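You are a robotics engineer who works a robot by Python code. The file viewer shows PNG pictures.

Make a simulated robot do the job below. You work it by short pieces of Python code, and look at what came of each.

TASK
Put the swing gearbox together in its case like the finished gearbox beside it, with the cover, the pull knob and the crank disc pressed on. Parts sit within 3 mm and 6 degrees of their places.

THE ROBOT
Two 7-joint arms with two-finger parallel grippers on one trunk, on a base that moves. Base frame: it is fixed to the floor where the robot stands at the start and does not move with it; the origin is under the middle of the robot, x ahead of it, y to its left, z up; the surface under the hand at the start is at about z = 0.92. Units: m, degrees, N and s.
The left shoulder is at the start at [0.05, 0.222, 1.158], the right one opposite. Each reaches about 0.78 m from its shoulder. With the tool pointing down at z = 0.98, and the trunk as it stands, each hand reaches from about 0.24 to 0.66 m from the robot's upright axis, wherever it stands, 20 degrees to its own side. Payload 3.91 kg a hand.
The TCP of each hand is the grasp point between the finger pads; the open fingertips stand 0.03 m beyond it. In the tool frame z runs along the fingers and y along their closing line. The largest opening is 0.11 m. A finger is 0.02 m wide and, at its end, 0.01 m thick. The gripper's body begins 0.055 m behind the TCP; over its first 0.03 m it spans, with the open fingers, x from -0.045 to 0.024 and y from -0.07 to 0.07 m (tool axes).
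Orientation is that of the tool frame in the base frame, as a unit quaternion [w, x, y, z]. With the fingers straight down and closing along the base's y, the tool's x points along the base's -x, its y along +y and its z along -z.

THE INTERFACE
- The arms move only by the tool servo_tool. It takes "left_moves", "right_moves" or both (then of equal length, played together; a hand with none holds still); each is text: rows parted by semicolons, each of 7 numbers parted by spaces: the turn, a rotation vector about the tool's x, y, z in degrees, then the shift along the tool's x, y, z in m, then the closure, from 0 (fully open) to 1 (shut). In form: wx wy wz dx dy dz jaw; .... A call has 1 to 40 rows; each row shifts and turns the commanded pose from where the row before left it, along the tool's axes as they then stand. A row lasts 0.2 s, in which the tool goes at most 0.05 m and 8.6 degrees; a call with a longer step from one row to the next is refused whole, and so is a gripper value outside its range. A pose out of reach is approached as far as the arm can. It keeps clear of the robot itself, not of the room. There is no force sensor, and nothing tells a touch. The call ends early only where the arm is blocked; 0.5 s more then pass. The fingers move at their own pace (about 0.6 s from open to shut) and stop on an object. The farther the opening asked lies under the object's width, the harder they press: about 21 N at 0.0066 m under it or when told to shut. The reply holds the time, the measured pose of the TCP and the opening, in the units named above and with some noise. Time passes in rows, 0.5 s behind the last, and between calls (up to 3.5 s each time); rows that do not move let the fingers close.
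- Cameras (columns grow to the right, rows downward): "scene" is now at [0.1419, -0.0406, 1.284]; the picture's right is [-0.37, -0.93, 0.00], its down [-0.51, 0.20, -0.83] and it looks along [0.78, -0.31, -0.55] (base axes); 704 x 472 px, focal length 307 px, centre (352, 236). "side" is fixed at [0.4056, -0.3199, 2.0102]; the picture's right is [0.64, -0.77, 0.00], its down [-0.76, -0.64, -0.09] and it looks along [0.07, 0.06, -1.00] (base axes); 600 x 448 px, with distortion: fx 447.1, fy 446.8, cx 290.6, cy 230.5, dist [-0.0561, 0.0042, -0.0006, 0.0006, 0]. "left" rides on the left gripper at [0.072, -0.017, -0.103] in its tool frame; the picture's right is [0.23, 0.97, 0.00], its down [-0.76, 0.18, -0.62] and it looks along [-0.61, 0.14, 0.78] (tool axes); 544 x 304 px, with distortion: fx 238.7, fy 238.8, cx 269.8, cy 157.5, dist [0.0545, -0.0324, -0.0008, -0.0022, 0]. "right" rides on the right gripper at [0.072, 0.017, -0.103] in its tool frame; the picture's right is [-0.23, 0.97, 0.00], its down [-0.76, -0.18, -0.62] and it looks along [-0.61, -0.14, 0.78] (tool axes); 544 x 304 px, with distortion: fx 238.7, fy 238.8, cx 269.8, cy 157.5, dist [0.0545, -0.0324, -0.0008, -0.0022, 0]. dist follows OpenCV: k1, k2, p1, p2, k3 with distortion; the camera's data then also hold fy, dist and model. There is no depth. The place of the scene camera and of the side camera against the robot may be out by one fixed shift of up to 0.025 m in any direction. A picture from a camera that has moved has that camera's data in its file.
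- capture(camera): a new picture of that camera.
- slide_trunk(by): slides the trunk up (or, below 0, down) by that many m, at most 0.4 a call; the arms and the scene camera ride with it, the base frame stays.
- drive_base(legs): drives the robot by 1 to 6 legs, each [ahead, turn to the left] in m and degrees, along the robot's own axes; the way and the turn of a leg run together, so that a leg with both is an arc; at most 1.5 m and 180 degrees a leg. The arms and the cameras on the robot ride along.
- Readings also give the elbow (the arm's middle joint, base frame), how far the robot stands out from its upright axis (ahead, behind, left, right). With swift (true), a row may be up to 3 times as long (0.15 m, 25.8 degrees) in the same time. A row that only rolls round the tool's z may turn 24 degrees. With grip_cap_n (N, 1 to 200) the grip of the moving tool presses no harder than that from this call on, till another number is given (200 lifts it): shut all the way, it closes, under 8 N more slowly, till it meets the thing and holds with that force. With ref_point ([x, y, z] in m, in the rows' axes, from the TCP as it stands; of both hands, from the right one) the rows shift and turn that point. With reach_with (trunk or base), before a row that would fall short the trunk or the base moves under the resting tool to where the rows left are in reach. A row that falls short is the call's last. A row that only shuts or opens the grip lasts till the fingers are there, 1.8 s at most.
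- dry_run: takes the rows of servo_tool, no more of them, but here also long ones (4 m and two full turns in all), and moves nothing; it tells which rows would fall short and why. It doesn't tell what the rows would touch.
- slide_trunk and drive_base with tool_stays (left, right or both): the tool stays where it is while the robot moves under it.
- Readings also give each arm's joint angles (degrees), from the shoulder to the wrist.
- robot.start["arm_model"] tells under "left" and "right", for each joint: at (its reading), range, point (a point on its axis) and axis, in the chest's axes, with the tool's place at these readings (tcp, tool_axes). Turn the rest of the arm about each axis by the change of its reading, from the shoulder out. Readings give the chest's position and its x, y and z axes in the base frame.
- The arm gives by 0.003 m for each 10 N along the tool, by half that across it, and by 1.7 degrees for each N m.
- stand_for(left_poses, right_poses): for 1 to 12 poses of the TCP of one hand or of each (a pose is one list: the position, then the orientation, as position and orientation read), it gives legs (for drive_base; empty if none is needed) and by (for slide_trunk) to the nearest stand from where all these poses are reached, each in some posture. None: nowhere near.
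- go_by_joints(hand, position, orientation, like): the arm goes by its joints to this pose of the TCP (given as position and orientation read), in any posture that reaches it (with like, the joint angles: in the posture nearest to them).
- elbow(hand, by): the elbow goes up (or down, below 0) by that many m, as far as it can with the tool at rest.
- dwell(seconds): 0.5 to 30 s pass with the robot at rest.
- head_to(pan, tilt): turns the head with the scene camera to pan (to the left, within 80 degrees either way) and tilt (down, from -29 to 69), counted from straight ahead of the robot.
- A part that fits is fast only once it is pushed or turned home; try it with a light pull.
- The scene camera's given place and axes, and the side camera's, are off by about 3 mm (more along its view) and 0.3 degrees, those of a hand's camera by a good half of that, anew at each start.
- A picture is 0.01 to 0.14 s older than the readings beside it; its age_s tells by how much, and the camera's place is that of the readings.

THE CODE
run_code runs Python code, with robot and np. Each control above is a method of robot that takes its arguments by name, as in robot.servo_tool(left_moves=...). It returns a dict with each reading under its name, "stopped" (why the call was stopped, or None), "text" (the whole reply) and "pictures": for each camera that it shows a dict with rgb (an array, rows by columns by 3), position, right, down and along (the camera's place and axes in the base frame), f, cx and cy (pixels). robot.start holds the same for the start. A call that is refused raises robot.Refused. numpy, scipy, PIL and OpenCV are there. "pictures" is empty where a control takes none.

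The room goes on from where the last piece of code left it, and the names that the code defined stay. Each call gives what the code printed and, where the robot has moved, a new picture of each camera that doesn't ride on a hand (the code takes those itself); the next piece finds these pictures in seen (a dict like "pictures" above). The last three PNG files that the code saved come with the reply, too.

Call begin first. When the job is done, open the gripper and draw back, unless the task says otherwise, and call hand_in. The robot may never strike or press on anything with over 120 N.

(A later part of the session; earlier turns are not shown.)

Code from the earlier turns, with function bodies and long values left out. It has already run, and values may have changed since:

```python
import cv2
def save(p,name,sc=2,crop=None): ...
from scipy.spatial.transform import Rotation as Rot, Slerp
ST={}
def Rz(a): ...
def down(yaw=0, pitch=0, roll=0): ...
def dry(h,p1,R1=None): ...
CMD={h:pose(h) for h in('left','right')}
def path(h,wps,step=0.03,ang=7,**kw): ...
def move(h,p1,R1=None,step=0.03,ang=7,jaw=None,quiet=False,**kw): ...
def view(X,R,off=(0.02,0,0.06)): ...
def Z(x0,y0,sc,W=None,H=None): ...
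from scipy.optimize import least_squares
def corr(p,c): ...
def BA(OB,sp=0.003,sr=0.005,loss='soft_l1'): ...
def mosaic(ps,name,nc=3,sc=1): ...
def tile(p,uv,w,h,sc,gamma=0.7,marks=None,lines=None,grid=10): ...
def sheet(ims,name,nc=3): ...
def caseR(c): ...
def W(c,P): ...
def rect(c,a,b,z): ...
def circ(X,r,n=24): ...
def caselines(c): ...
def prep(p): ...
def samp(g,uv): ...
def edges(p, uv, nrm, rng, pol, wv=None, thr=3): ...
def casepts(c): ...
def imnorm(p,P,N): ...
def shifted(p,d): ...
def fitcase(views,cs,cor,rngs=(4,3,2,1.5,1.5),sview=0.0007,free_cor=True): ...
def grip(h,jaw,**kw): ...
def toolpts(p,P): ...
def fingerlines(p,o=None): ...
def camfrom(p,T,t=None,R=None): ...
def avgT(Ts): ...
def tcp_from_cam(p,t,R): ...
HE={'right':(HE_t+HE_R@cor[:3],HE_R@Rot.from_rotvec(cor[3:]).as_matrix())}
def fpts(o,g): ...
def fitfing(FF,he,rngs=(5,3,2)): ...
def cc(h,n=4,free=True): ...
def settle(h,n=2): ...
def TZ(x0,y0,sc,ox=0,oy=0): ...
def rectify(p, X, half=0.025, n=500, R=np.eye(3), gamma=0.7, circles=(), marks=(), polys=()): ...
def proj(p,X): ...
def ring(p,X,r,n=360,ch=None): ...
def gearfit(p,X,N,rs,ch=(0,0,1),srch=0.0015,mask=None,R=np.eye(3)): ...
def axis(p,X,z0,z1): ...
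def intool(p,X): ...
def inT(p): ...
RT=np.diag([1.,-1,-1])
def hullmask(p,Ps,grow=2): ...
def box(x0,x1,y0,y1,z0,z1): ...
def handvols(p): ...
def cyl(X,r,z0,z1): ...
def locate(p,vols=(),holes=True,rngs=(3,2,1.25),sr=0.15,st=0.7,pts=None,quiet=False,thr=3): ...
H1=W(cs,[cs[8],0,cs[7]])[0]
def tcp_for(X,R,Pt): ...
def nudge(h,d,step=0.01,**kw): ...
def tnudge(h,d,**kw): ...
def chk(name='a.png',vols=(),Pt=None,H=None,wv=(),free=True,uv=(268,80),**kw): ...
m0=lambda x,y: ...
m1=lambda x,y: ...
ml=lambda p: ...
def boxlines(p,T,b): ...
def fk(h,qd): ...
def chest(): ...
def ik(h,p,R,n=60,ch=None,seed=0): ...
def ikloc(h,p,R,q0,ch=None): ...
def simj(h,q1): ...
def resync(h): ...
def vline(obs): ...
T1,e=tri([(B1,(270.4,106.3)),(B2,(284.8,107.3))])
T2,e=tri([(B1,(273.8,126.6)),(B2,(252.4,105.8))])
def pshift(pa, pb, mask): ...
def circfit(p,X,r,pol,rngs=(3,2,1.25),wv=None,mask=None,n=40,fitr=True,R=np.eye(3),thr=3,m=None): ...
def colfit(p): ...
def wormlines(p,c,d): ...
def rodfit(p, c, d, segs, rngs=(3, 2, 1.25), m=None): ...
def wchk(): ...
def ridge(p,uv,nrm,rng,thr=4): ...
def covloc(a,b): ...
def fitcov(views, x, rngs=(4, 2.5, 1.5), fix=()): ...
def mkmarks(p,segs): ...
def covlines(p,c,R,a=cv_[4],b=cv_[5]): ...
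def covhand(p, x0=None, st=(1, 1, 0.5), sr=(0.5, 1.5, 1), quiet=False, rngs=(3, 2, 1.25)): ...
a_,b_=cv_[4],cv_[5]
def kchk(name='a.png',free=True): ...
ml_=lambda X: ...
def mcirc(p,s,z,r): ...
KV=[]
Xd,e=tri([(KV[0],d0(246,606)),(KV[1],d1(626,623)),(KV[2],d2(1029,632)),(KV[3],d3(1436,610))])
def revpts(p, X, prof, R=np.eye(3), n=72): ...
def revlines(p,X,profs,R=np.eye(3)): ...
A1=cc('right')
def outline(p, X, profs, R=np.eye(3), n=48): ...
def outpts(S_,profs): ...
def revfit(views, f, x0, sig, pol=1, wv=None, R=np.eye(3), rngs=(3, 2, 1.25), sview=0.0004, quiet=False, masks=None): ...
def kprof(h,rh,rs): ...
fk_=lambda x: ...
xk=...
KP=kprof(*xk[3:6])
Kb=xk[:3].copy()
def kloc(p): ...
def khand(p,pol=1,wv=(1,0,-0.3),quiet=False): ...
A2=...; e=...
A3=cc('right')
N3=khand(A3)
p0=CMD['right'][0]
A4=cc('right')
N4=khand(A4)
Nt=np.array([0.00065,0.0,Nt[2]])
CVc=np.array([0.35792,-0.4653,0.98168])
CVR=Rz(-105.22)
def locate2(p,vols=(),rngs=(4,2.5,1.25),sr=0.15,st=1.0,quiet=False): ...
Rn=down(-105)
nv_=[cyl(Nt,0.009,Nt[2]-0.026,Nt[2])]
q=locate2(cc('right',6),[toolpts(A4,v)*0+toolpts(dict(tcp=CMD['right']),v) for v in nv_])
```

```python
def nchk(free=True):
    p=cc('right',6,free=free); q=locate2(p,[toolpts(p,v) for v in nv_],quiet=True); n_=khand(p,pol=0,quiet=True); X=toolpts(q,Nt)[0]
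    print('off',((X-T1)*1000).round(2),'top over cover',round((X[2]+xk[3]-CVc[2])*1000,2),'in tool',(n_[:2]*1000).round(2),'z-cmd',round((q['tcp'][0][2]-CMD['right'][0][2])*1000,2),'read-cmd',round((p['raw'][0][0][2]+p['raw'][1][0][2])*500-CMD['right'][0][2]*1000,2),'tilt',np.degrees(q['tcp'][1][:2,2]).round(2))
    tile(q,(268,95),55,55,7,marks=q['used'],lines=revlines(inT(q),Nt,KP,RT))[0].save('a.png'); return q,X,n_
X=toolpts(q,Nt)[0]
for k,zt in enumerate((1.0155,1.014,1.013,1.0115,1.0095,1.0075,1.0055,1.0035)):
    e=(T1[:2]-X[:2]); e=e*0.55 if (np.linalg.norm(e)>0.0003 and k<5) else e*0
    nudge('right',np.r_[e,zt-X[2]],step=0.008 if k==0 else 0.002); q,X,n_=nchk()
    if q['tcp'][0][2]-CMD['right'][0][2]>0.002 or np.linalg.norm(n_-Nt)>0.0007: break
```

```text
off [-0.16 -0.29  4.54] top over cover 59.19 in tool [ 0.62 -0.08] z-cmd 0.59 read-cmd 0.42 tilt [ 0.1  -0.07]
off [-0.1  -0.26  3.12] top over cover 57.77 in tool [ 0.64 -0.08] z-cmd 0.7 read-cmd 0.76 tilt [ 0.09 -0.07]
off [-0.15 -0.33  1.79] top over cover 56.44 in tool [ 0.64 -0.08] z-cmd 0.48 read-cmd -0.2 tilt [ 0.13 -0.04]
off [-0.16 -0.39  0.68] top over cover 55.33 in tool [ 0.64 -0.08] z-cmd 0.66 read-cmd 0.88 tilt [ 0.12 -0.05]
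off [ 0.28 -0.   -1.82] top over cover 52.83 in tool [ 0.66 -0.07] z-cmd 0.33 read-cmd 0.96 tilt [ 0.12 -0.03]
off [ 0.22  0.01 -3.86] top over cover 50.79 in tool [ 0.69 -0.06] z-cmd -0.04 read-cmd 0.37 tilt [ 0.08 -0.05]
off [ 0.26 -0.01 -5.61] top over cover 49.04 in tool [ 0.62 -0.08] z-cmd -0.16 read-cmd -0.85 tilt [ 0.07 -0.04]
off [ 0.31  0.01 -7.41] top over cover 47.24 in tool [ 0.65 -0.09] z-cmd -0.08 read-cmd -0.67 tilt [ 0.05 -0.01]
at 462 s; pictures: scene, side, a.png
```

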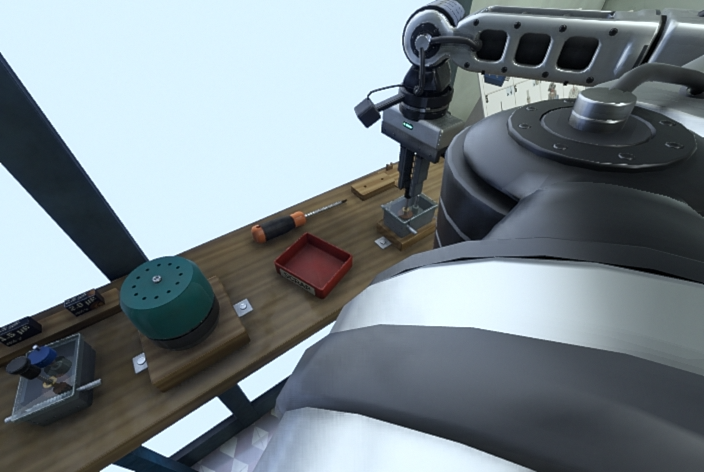

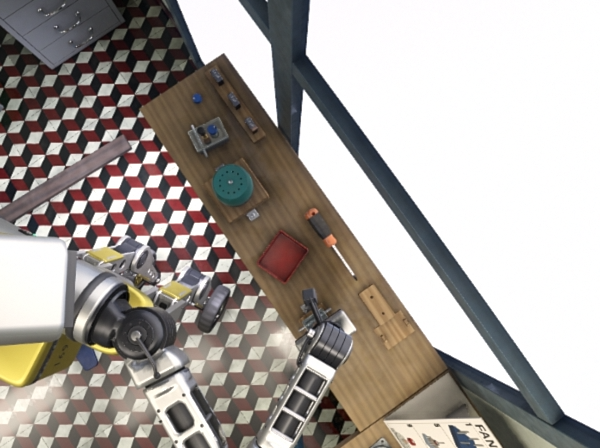

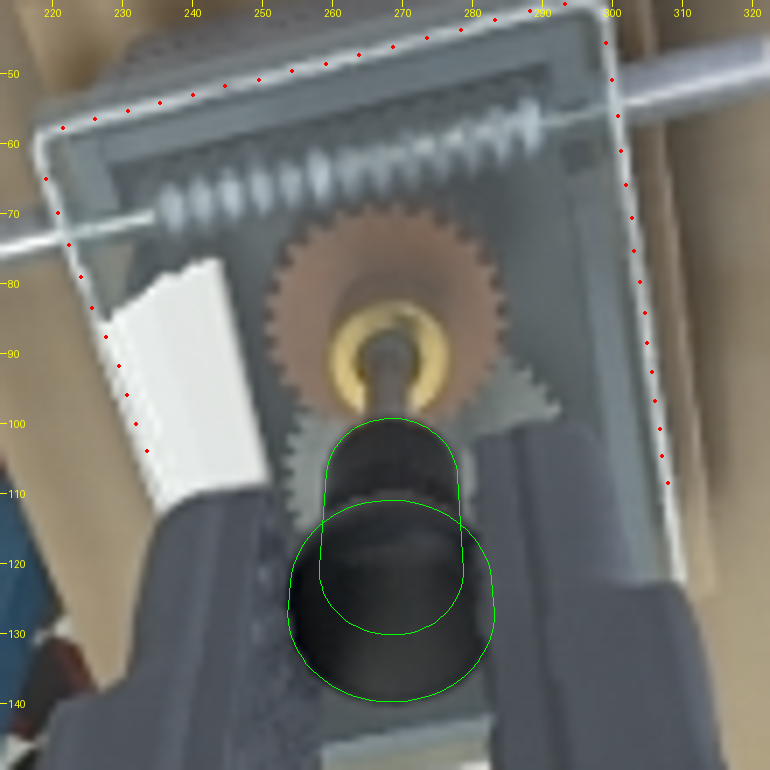

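```python
for i in range(9):
    nudge('right',[0,0,-0.001],step=0.001); q,X,n_=nchk(False)
    if q['tcp'][0][2]-CMD['right'][0][2]>0.006 or np.linalg.norm(n_-Nt)>0.001: break
```

```text
off [ 0.31  0.08 -8.29] top over cover 46.36 in tool [ 0.66 -0.07] z-cmd 0.05 read-cmd 0.29 tilt [ 0.2  -0.05]
off [ 0.3   0.08 -9.27] top over cover 45.38 in tool [ 0.66 -0.08] z-cmd 0.06 read-cmd 0.3 tilt [ 0.17 -0.07]
off [ 0.25  0.13 -9.9 ] top over cover 44.75 in tool [ 0.66 -0.08] z-cmd 0.44 read-cmd 0.92 tilt [ 0.21 -0.05]
off [-0.2  -0.03 -9.61] top over cover 45.04 in tool [ 0.66 -0.07] z-cmd 1.73 read-cmd 2.12 tilt [ 0.22 -0.06]
off [-0.21  0.06 -9.72] top over cover 44.93 in tool [ 0.66 -0.07] z-cmd 2.61 read-cmd 2.7 tilt [ 0.21 -0.15]
off [-0.19  0.12 -9.75] top over cover 44.9 in tool [ 0.65 -0.08] z-cmd 3.58 read-cmd 3.61 tilt [ 0.27 -0.15]
off [-0.2   0.21 -9.78] top over cover 44.87 in tool [ 0.65 -0.07] z-cmd 4.56 read-cmd 4.62 tilt [ 0.3  -0.16]
off [  0.24   0.23 -10.02] top over cover 44.64 in tool [ 0.62 -0.19] z-cmd 5.32 read-cmd 5.09 tilt [ 0.36 -0.22]
off [ 0.28  0.27 -9.93] top over cover 44.72 in tool [ 0.61 -0.19] z-cmd 6.4 read-cmd 6.03 tilt [ 0.36 -0.22]
at 470 s; pictures: scene, side, a.png
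```

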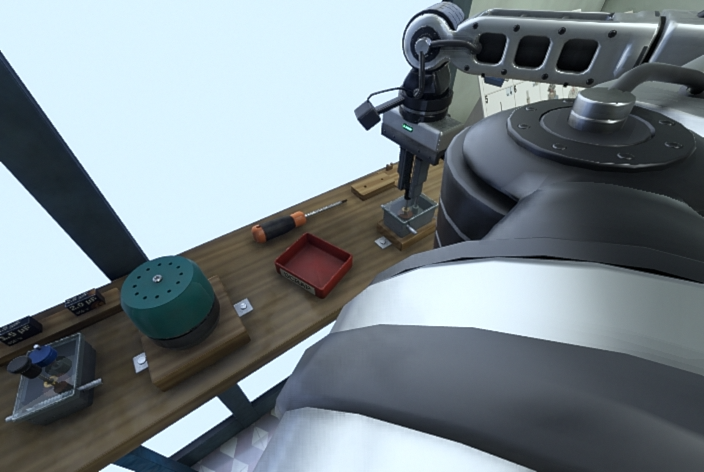

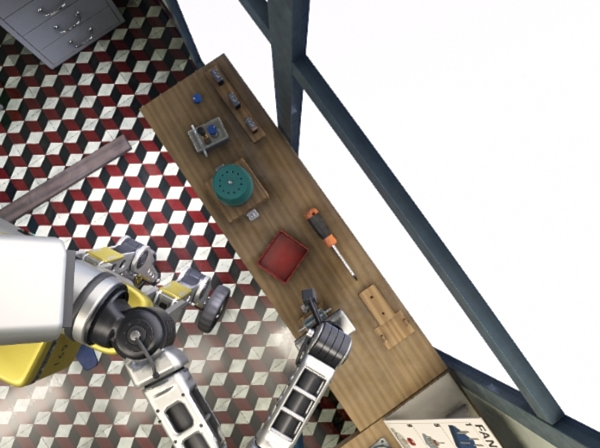

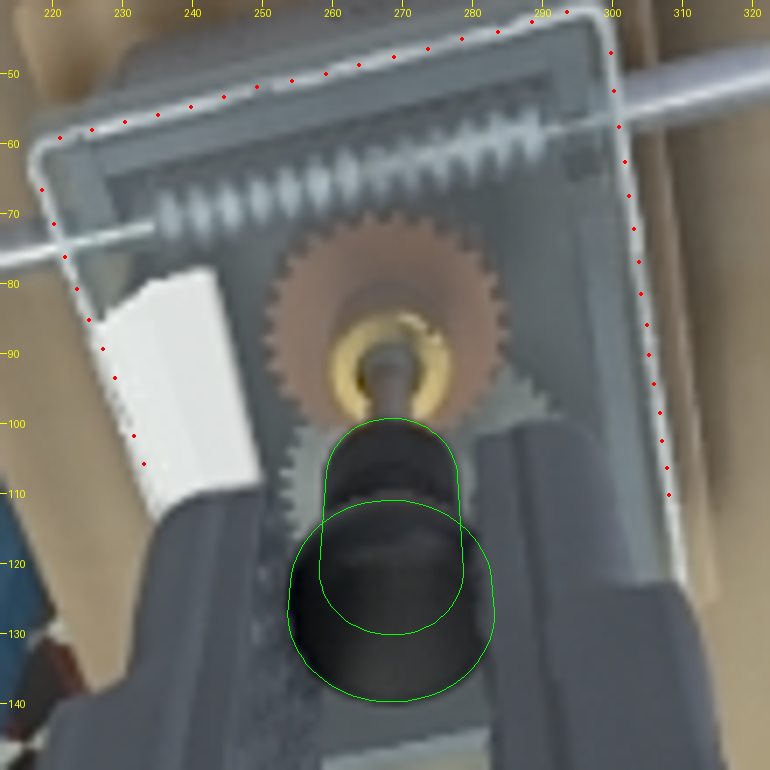

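```python
nudge('right',[0,0,0.0058],step=0.0015); qa,X,n_=nchk(False)
cm=hullmask(qa,[cyl(H1,0.0075,0.976,0.977)],0); cm[98:]=0
cvm=np.zeros_like(cm); cvm[40:66,215:300]=1
for i in range(2):
    nudge('right',[0,0,0.0009],step=0.0009); qb,X,n_=nchk(False); print('   collar shift px',pshift(qa,qb,cm),'cover end shift px',pshift(qa,qb,cvm))
```

```text
off [ 0.31  0.37 -9.59] top over cover 45.06 in tool [ 0.6  -0.19] z-cmd 0.94 read-cmd 1.79 tilt [ 0.18 -0.11]
off [ 0.23  0.37 -9.52] top over cover 45.13 in tool [ 0.6  -0.18] z-cmd 0.11 read-cmd 0.92 tilt [0.08 0.01]
   collar shift px (array([-0.07, -0.01]), np.float64(1.0)) cover end shift px (array([ 0.21, -0.08]), np.float64(0.98))
off [ 0.31  0.38 -9.55] top over cover 45.1 in tool [ 0.61 -0.19] z-cmd -0.81 read-cmd 0.02 tilt [0.08 0.01]
   collar shift px (array([-0.1 , -0.01]), np.float64(1.0)) cover end shift px (array([0.07, 0.03]), np.float64(0.98))
at 473 s; pictures: scene, side, a.png
```

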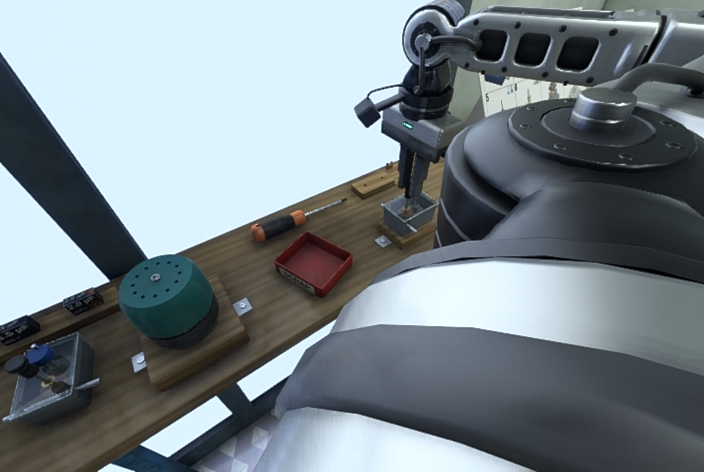

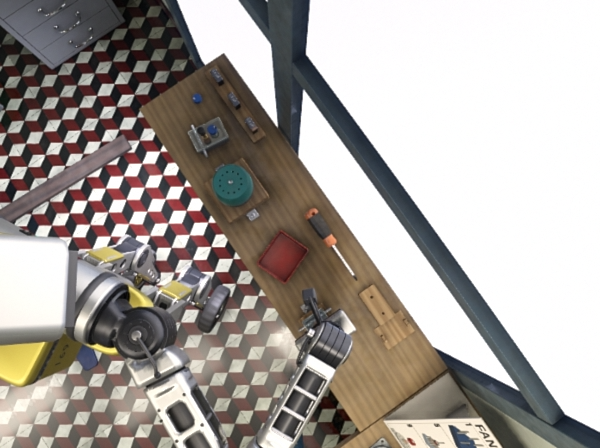

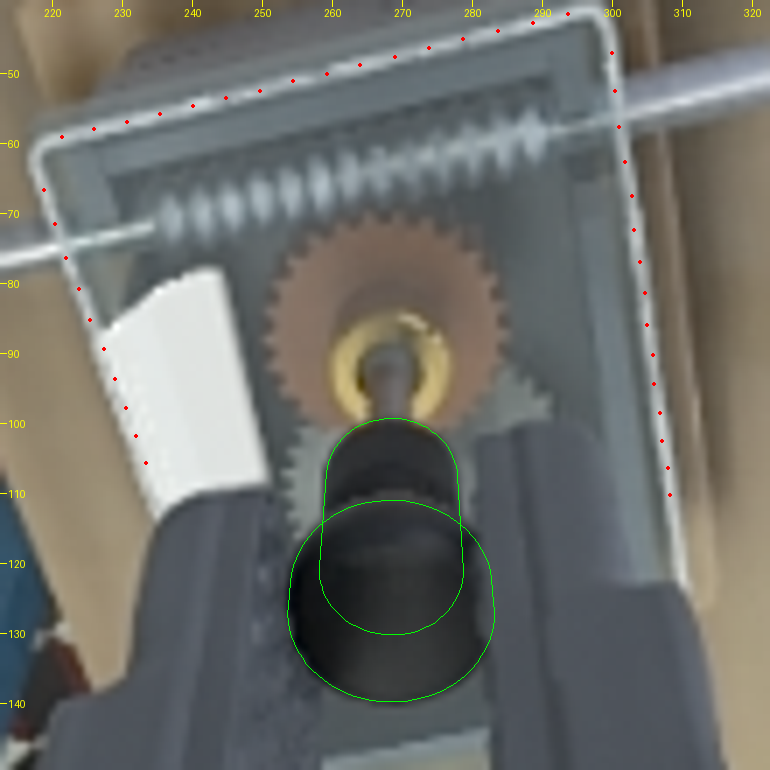

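```python
nudge('right',[0,0,0.0005],step=0.0005); qb,X,n_=nchk(False)
nudge('right',[0,0,-0.0055],step=0.0015); qb,X,n_=nchk(False)
nudge('right',[0,0,0.0035],step=0.0015); qb,X,n_=nchk(False)
grip('right',0.75,grip_cap_n=200); nudge('right',[0,0,0.035],step=0.01); grip('right',0.3)
KNV=[cyl(H1,0.009,1.0,1.028)]
B1=locate2(cc('right',6),KNV)
x=revfit([B1],lambda x:(np.array([x[0],x[1],x[2]]),KP),np.array([T1[0],T1[1],1.0015]),np.array([0.3e-3,0.3e-3,3e-3]),pol=0); print((x-H1)*1000,'top over cover',(x[2]+xk[3]-CVc[2])*1000)
tile(B1,(268,90),55,55,7,lines=revlines(B1,x,KP),marks=proj(B1,[T2]))[0].save('a.png')
```

```text
off [ 0.28  0.35 -8.77] top over cover 45.88 in tool [ 0.6  -0.19] z-cmd -0.54 read-cmd -0.34 tilt [ 0.19 -0.06]
off [ 0.13  0.3  -9.72] top over cover 44.93 in tool [ 0.6  -0.18] z-cmd 4.02 read-cmd 4.52 tilt [ 0.36 -0.09]
off [ 0.24  0.33 -9.91] top over cover 44.74 in tool [ 0.6  -0.19] z-cmd 0.32 read-cmd 0.51 tilt [ 0.21 -0.09]
right opening 0.0275
right opening 0.0768
locate2: n 79 med 0.13 shift mm [ 0.0744 -0.0207 -0.2224] rot [ 0.0345 -0.0133  0.0249]
rev [ 360.76 -455.39 1001.89] n 54 med 0.12
[ 0.3689  0.6084 49.9188] top over cover 45.54718661839485
at 480 s; pictures: scene, side, a.png
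```

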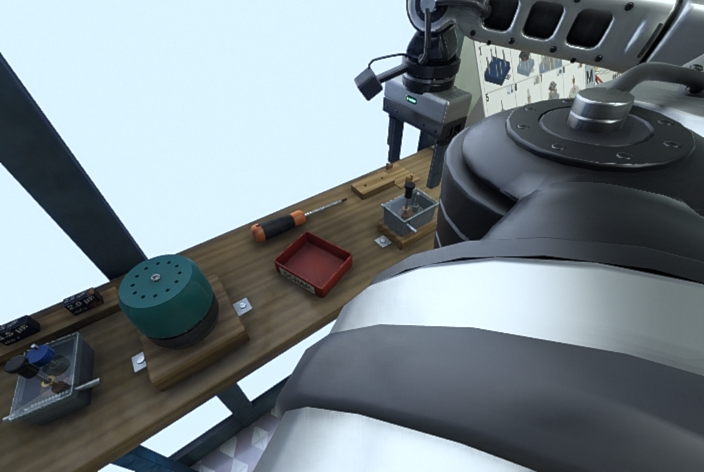

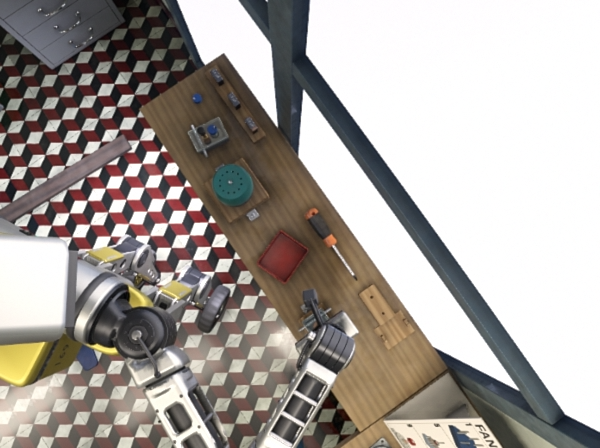

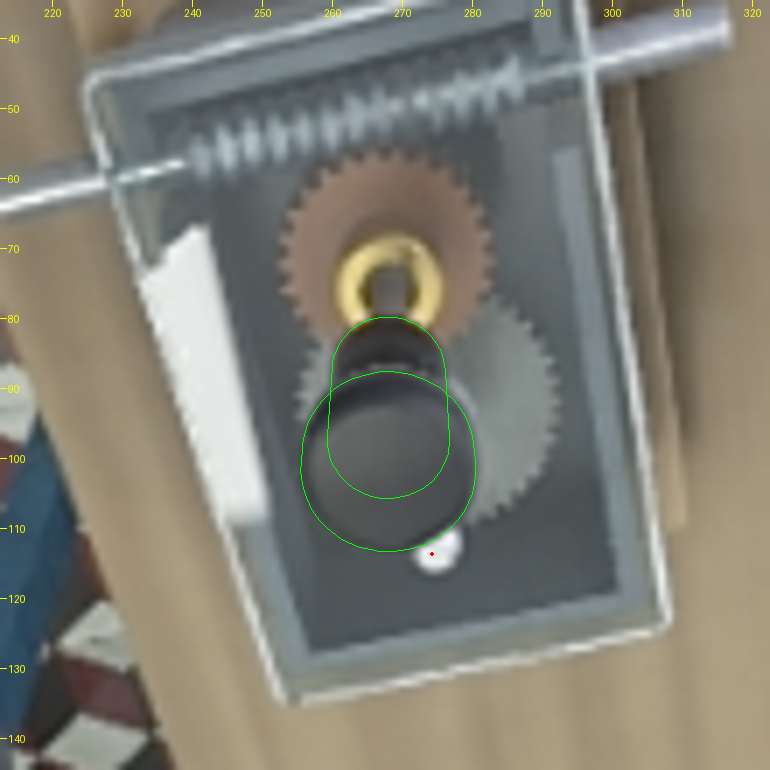

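```python
grip('right',0.75); e=intool(B1,x)
tnudge('right',[e[0]-Nt[0],e[1],e[2]-Nt[2]-0.004],step=0.01)
p=locate2(cc('right',6),KNV); e=intool(p,x); print(e*1000)
tnudge('right',[(e[0]-Nt[0])*0.6,e[1]*0.6,e[2]-Nt[2]],step=0.003)
qa,X,n_=nchk()
grip('right',0.81); grip('right',1.0,grip_cap_n=25); qa,X,n_=nchk(False)
cm=hullmask(qa,[cyl(H1,0.0125,0.9675,0.977)],0); cm[97:]=0
cvm=np.zeros_like(cm); P_,N_=covloc(a_,b_)
for u in proj(qa,(P_@CVR.T+CVc)[P_[:,0]<-0.015]): cv2.circle(cvm,(int(u[0]),int(u[1])),2,1,-1)
print('lift first, without pressing')
for i in range(4):
    nudge('right',[0,0,0.0007],step=0.0007); qb,X,n_=nchk(False); print('   collar/wheel shift px',pshift(qa,qb,cm),'cover shift px',pshift(qa,qb,cvm))
    if X[2]+xk[3]-CVc[2]>0.0468: break
```

```text
right opening 0.0272
locate2: n 48 med 0.122 shift mm [ 0.5783  0.2668 -0.1723] rot [ 0.0453 -0.0132 -0.0204]
[ 1.0409  0.2368 48.5658]
off [ 0.04  0.4  -9.45] top over cover 45.2 in tool [ 0.66 -0.17] z-cmd -0.39 read-cmd -0.42 tilt [ 0.18 -0.01]
right opening 0.0209
right opening 0.0165
off [ 0.1   0.37 -9.45] top over cover 45.2 in tool [ 0.74 -0.13] z-cmd -0.39 read-cmd -0.42 tilt [ 0.27 -0.05]
lift first, without pressing
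off [ 0.1   0.37 -9.43] top over cover 45.22 in tool [ 0.73 -0.12] z-cmd -1.07 read-cmd -1.12 tilt [ 0.27 -0.05]
   collar/wheel shift px (array([ 0.01, -0.04]), np.float64(1.0)) cover shift px (array([0., 0.]), np.float64(1.0))
off [ 0.06  0.33 -8.55] top over cover 46.1 in tool [ 0.74 -0.13] z-cmd -0.9 read-cmd -1.12 tilt [ 0.22 -0.03]
   collar/wheel shift px (array([-0.02, -0.12]), np.float64(0.99)) cover shift px (array([ 0.06, -0.53]), np.float64(0.97))
off [ 0.1   0.3  -8.09] top over cover 46.56 in tool [ 0.72 -0.15] z-cmd -1.13 read-cmd -1.13 tilt [ 0.22 -0.02]
   collar/wheel shift px (array([ 0.12, -0.46]), np.float64(0.75)) cover shift px (array([-0.08, -0.74]), np.float64(0.95))
off [ 0.1   0.24 -8.06] top over cover 46.59 in tool [ 0.73 -0.14] z-cmd -1.8 read-cmd -1.84 tilt [ 0.22 -0.01]
   collar/wheel shift px (array([-0.12, -0.24]), np.float64(0.98)) cover shift px (array([-0.12, -0.86]), np.float64(0.95))
at 490 s; pictures: scene, side, a.png
```

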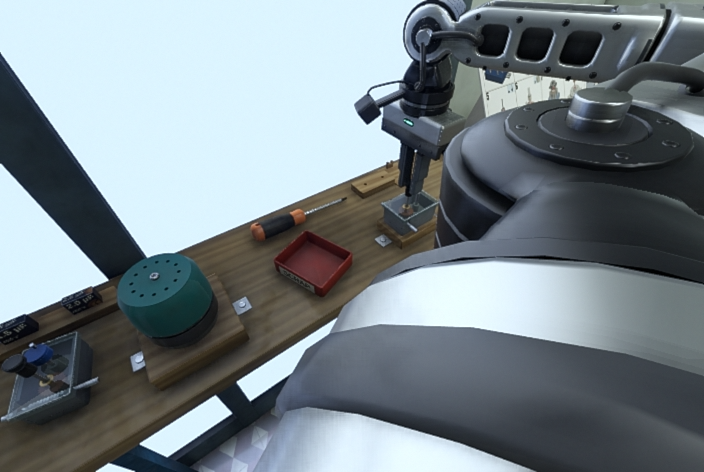

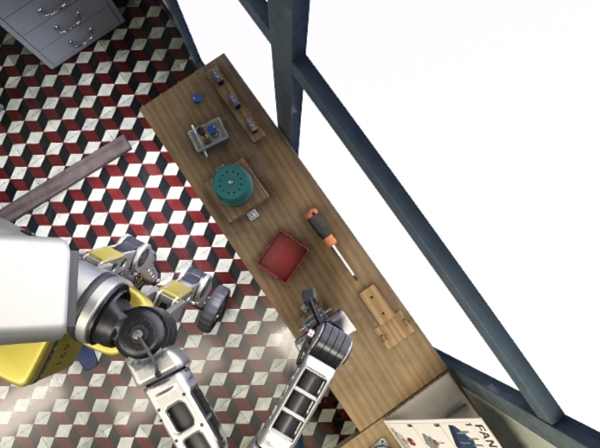

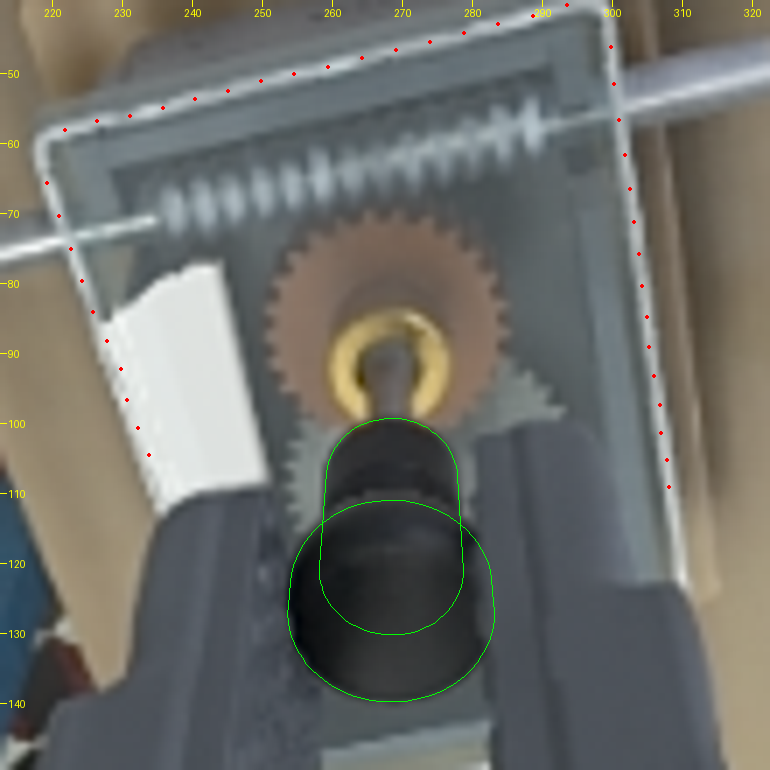

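```python
nudge('right',[0,0,-0.004],step=0.0015); qb,X,n_=nchk(False)
nudge('right',[0,0,-0.0042],step=0.0015); qb,X,n_=nchk(False)
nudge('right',[0,0,0.0048],step=0.0015); qb,X,n_=nchk(False)
grip('right',0.75,grip_cap_n=200); nudge('right',[0,0,0.035],step=0.01)
B1=locate2(cc('right',6),KNV)
x=revfit([B1],lambda x:(np.array([x[0],x[1],x[2]]),KP),np.array([T1[0],T1[1],1.0015]),np.array([0.3e-3,0.3e-3,3e-3]),pol=0); print((x-H1)*1000,'top over cover',(x[2]+xk[3]-CVc[2])*1000)
move('right',[0.40,-0.38,1.13],down(-90),jaw=0.62); robot.head_to(pan=-5,tilt=45)
move('right',[0.50,-0.12,1.14],down(-50))
Rd=down(-18)
move('right',[Xd[0]-0.01,Xd[1],1.10],Rd)
print(dry('right',[Xd[0],Xd[1],0.953],Rd))
move('right',[Xd[0],Xd[1],1.0],Rd); settle('right')
A1=cc('right')
dprof=lambda h,r:[[(h,r-0.0003),(h-0.0003,r),(0,r)]]
fd_=lambda x:(np.array([x[0],x[1],x[2]]),dprof(x[3],x[4]))
xd=revfit(KV+[A1],fd_,np.array([Xd[0],Xd[1],0.92,0.011,0.0108]),np.array([5,5,0.4,2,1])*1e-3,pol=1,wv=(1,0,-1))
sheet([tile(p,proj(p,Xd)[0],25,25,10,gamma=0.5,lines=revlines(p,*fd_(xd)))[0] for p in(KV[2],KV[3],A1)],'a.png')
save(A1,'b.png',2)
```

```text
off [ 0.34  0.18 -9.48] top over cover 45.18 in tool [ 0.74 -0.14] z-cmd 0.78 read-cmd 1.05 tilt [ 0.3  -0.12]
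off [ 0.5   0.48 -9.33] top over cover 45.32 in tool [ 0.72 -0.13] z-cmd 5.13 read-cmd 5.66 tilt [ 0.28 -0.26]
off [ 0.25  0.25 -9.38] top over cover 45.27 in tool [ 0.71 -0.12] z-cmd 0.28 read-cmd 0.45 tilt [ 0.22 -0.07]
right opening 0.0274
locate2: n 56 med 0.113 shift mm [ 0.2741 -0.1531  0.4128] rot [ 0.0237 -0.0125 -0.0739]
rev [ 360.6  -455.42 1002.15] n 58 med 0.11
[ 0.2081  0.5757 50.1821] top over cover 45.8104986514688
right t=498.2 p=[ 0.4008 -0.3803  1.1311] open=0.0415 J=[80.3, 112.4, -61.6, 125.3, -75.5, 103.5, -60.7] err=[ 0.8 -0.3  1.1] rot=[0.08 0.08 0.08]
right t=502.4 p=[ 0.4998 -0.1195  1.1399] open=0.0415 J=[97.5, 54.1, -76.7, 113.0, -78.3, 105.9, -55.0] err=[-0.2  0.5 -0.1] rot=[ 0.01 -0.26 -0.16]
right t=504.9 p=[0.5834 0.128  1.1   ] open=0.0415 J=[93.7, 3.3, -82.9, 57.4, -90.9, 98.1, -93.9] err=[-0.976 -1.005  0.   ] rot=[-0.11  0.02 -0.06]
every row is in reach
right t=506.0 p=[0.594  0.1274 1.0005] open=0.0415 J=[84.5, 2.6, -87.7, 54.6, -95.8, 88.5, -96.1] err=[-0.376 -1.605  0.5  ] rot=[-0.11  0.02 -0.06]
rev [594.35 128.65 920.13  10.89  10.91] n 284 med 0.1
at 507 s; pictures: scene, side, a.png, b.png
```

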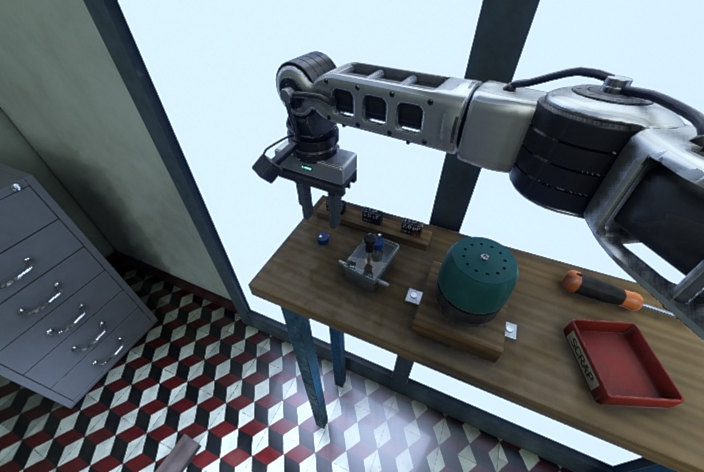

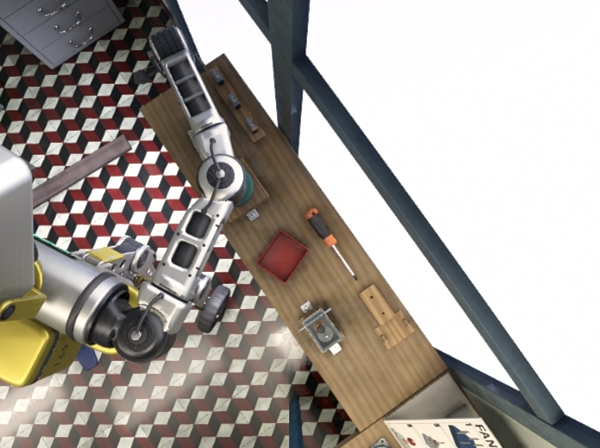

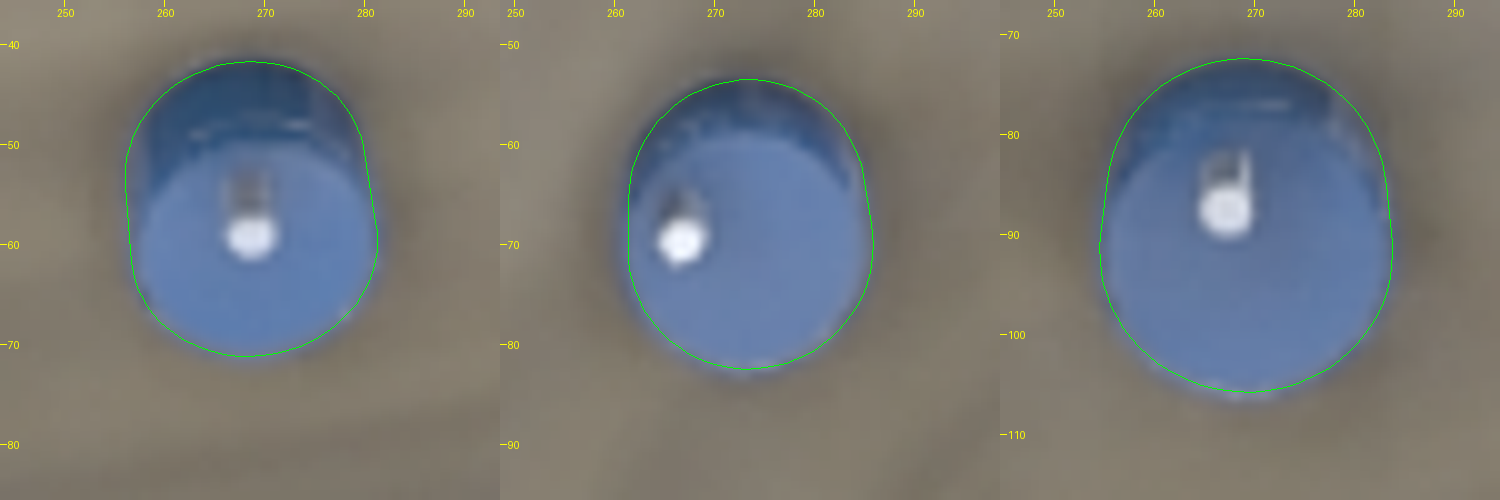

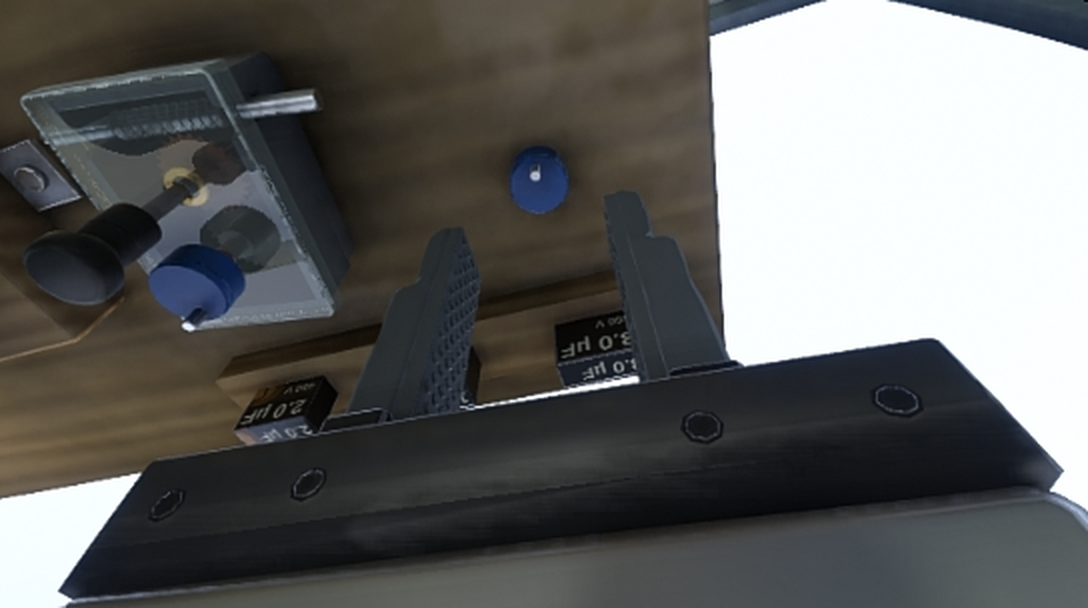

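```python
import inspect
print(CMD, xd, T2, CVc)
A2=cc('right')
from PIL import Image
Image.fromarray(A2['rgb']).resize((1088,608),Image.LANCZOS).save('a2.png')
print(A2['tcp'])
```

```text
{'left': (array([0.2795, 0.3923, 1.1798]), array([[-0.9979, -0.064 ,  0.002 ],
       [-0.064 ,  0.998 ,  0.0001],
       [-0.002 , -0.0001, -1.    ]])), 'right': (array([0.5944, 0.129 , 1.    ]), array([[-0.9511,  0.309 ,  0.    ],
       [ 0.309 ,  0.9511,  0.    ],
       [ 0.    ,  0.    , -1.    ]]))} [0.5944 0.1287 0.9201 0.0109 0.0109] [ 0.3542 -0.4788  0.9986] [ 0.3579 -0.4653  0.9817]
(array([0.5944, 0.1283, 1.0004]), array([[-0.951 ,  0.3091,  0.0005],
       [ 0.3091,  0.951 , -0.0005],
       [-0.0006, -0.0003, -1.    ]]))
at 507 s; pictures: a2.png
```

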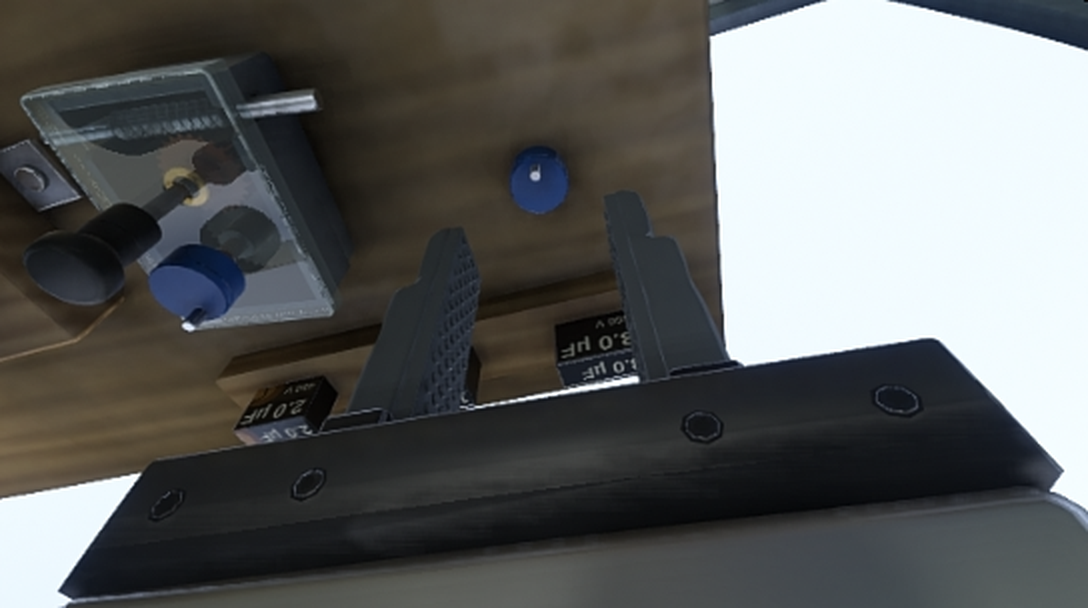

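```python
Rd=CMD['right'][1].copy()
move('right',np.array([0.5944,0.129,0.968]),Rd,step=0.012); settle('right')
A3=cc('right')
fd=lambda x:(np.r_[x[:2],xd[2]],dprof(xd[3],xd[4]))
x3=revfit([A3],fd,xd[:2],np.array([0.003,0.003]),pol=1,wv=(1,0,-1))
print(intool(A3,np.r_[x3,xd[2]])*1000)
tile(A3,proj(A3,np.r_[x3,xd[2]+0.005][None])[0],70,55,7,lines=revlines(A3,*fd(x3)))[0].save('a.png')
```

```text
right t=507.5 p=[0.5952 0.128  0.9682] open=0.0415 J=[81.5, 1.8, -89.2, 52.5, -97.2, 85.3, -97.1] err=[ 0.8 -1.   0.2] rot=[-0.11  0.02 -0.06]
rev [593.53 129.01] n 58 med 0.17
[ 1.2969 -0.0849 48.0668]
at 508 s; pictures: scene, side, a.png
```

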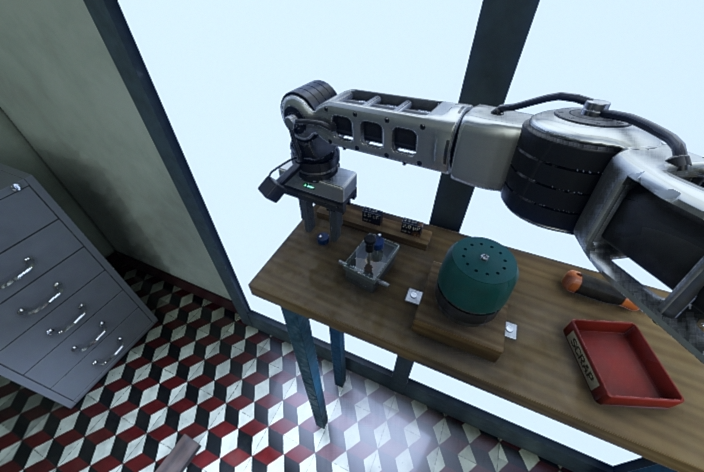

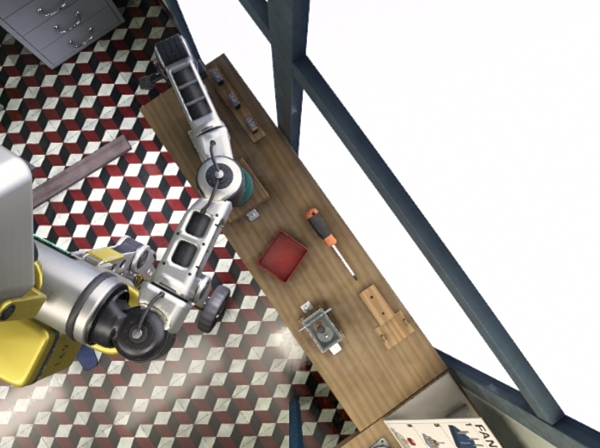

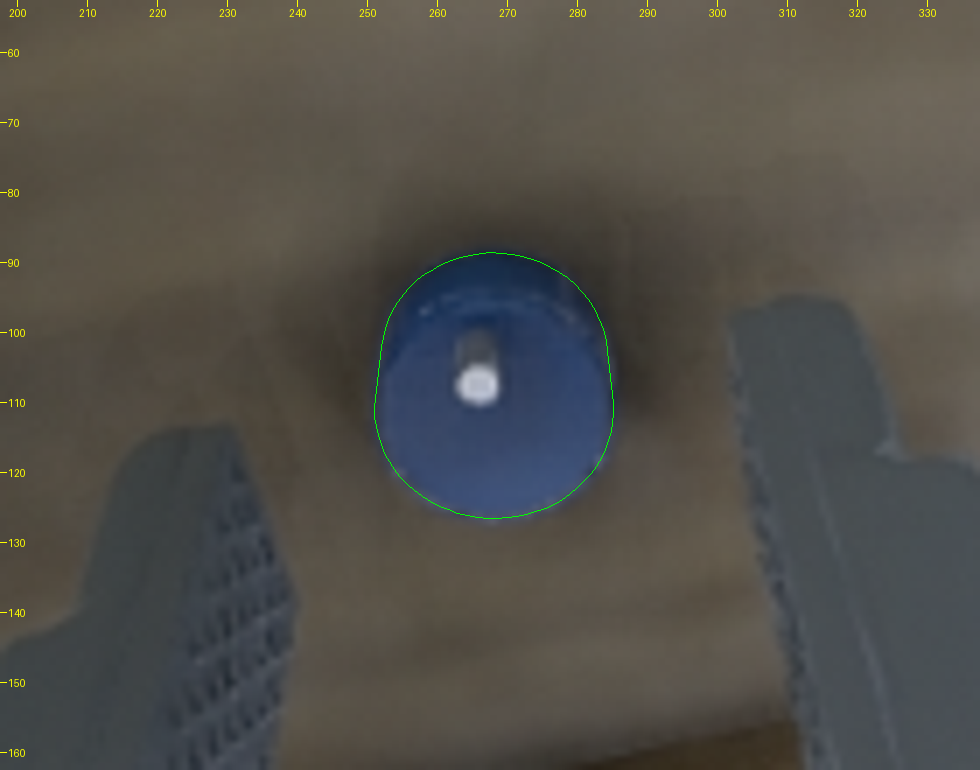

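```python
tnudge('right',[0.0009,0,0.012]); tnudge('right',[0,0,0.0041]); settle('right')
A4=cc('right')
x4=revfit([A4],fd,x3,np.array([0.003,0.003]),pol=1,wv=(1,0,-1))
print(intool(A4,np.r_[x4,xd[2]])*1000, CMD['right'][0], A4['tcp'][0])
tile(A4,proj(A4,np.r_[x4,xd[2]+0.005][None])[0],70,55,7,lines=revlines(A4,*fd(x4)))[0].save('a.png')
```

```text
rev [594.17 129.55] n 57 med 0.13
[ 0.2781  0.585  32.2338] [0.5935 0.1293 0.9519] [0.5942 0.1289 0.9524]
at 511 s; pictures: scene, side, a.png
```

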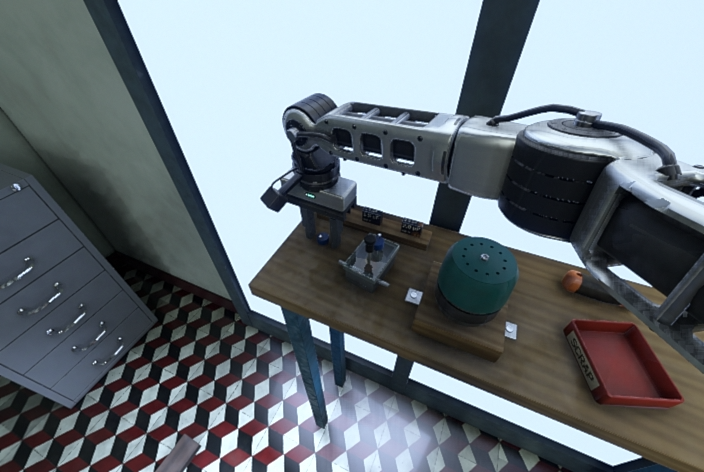

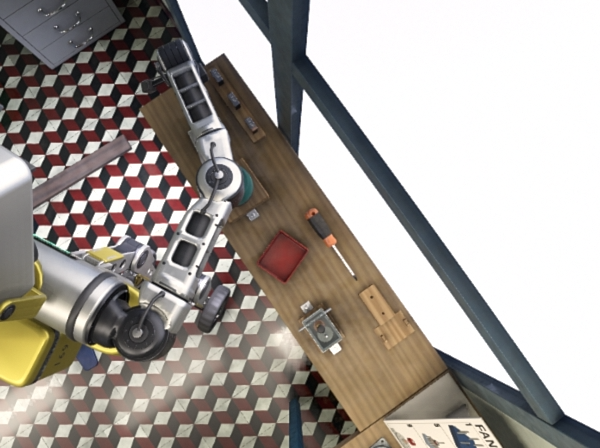

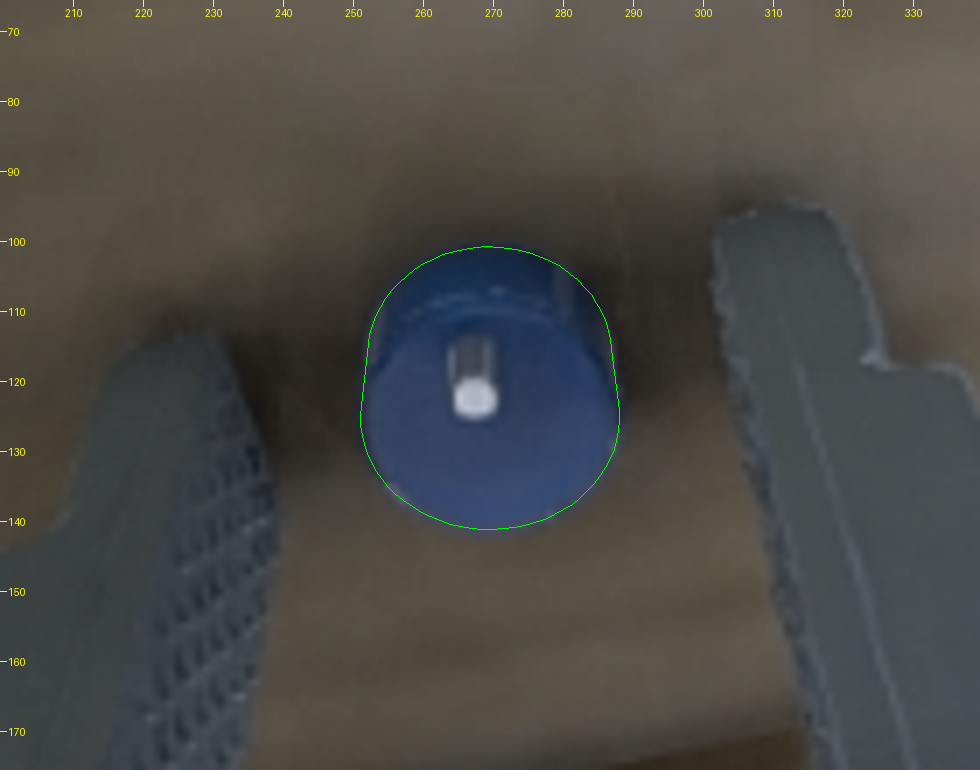

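```python
tnudge('right',[0,0.0003,0.0007])
grip('right',0.76); grip('right',1.0,grip_cap_n=25); settle('right',3)
A5=cc('right')
nudge('right',[0,0,0.02],step=0.007)
A6=cc('right')
print(ST['right_opening'])
ft=lambda x:(np.r_[x[:3]],dprof(xd[3],xd[4]))
print(RT)
sheet([tile(A5,(269,120),50,45,6)[0],tile(A6,(269,120),50,45,6)[0]]).save('a.png') if False else None
im=Image.new('RGB',(1200,540)); im.paste(tile(A5,(269,120),50,45,6)[0],(0,0)); im.paste(tile(A6,(269,120),50,45,6)[0],(600,0)); im.save('a.png')
```

```text
right opening 0.0264
right opening 0.0209
0.0209
[[ 1.  0.  0.]
 [ 0. -1.  0.]
 [ 0.  0. -1.]]
at 516 s; pictures: scene, side, a.png
```

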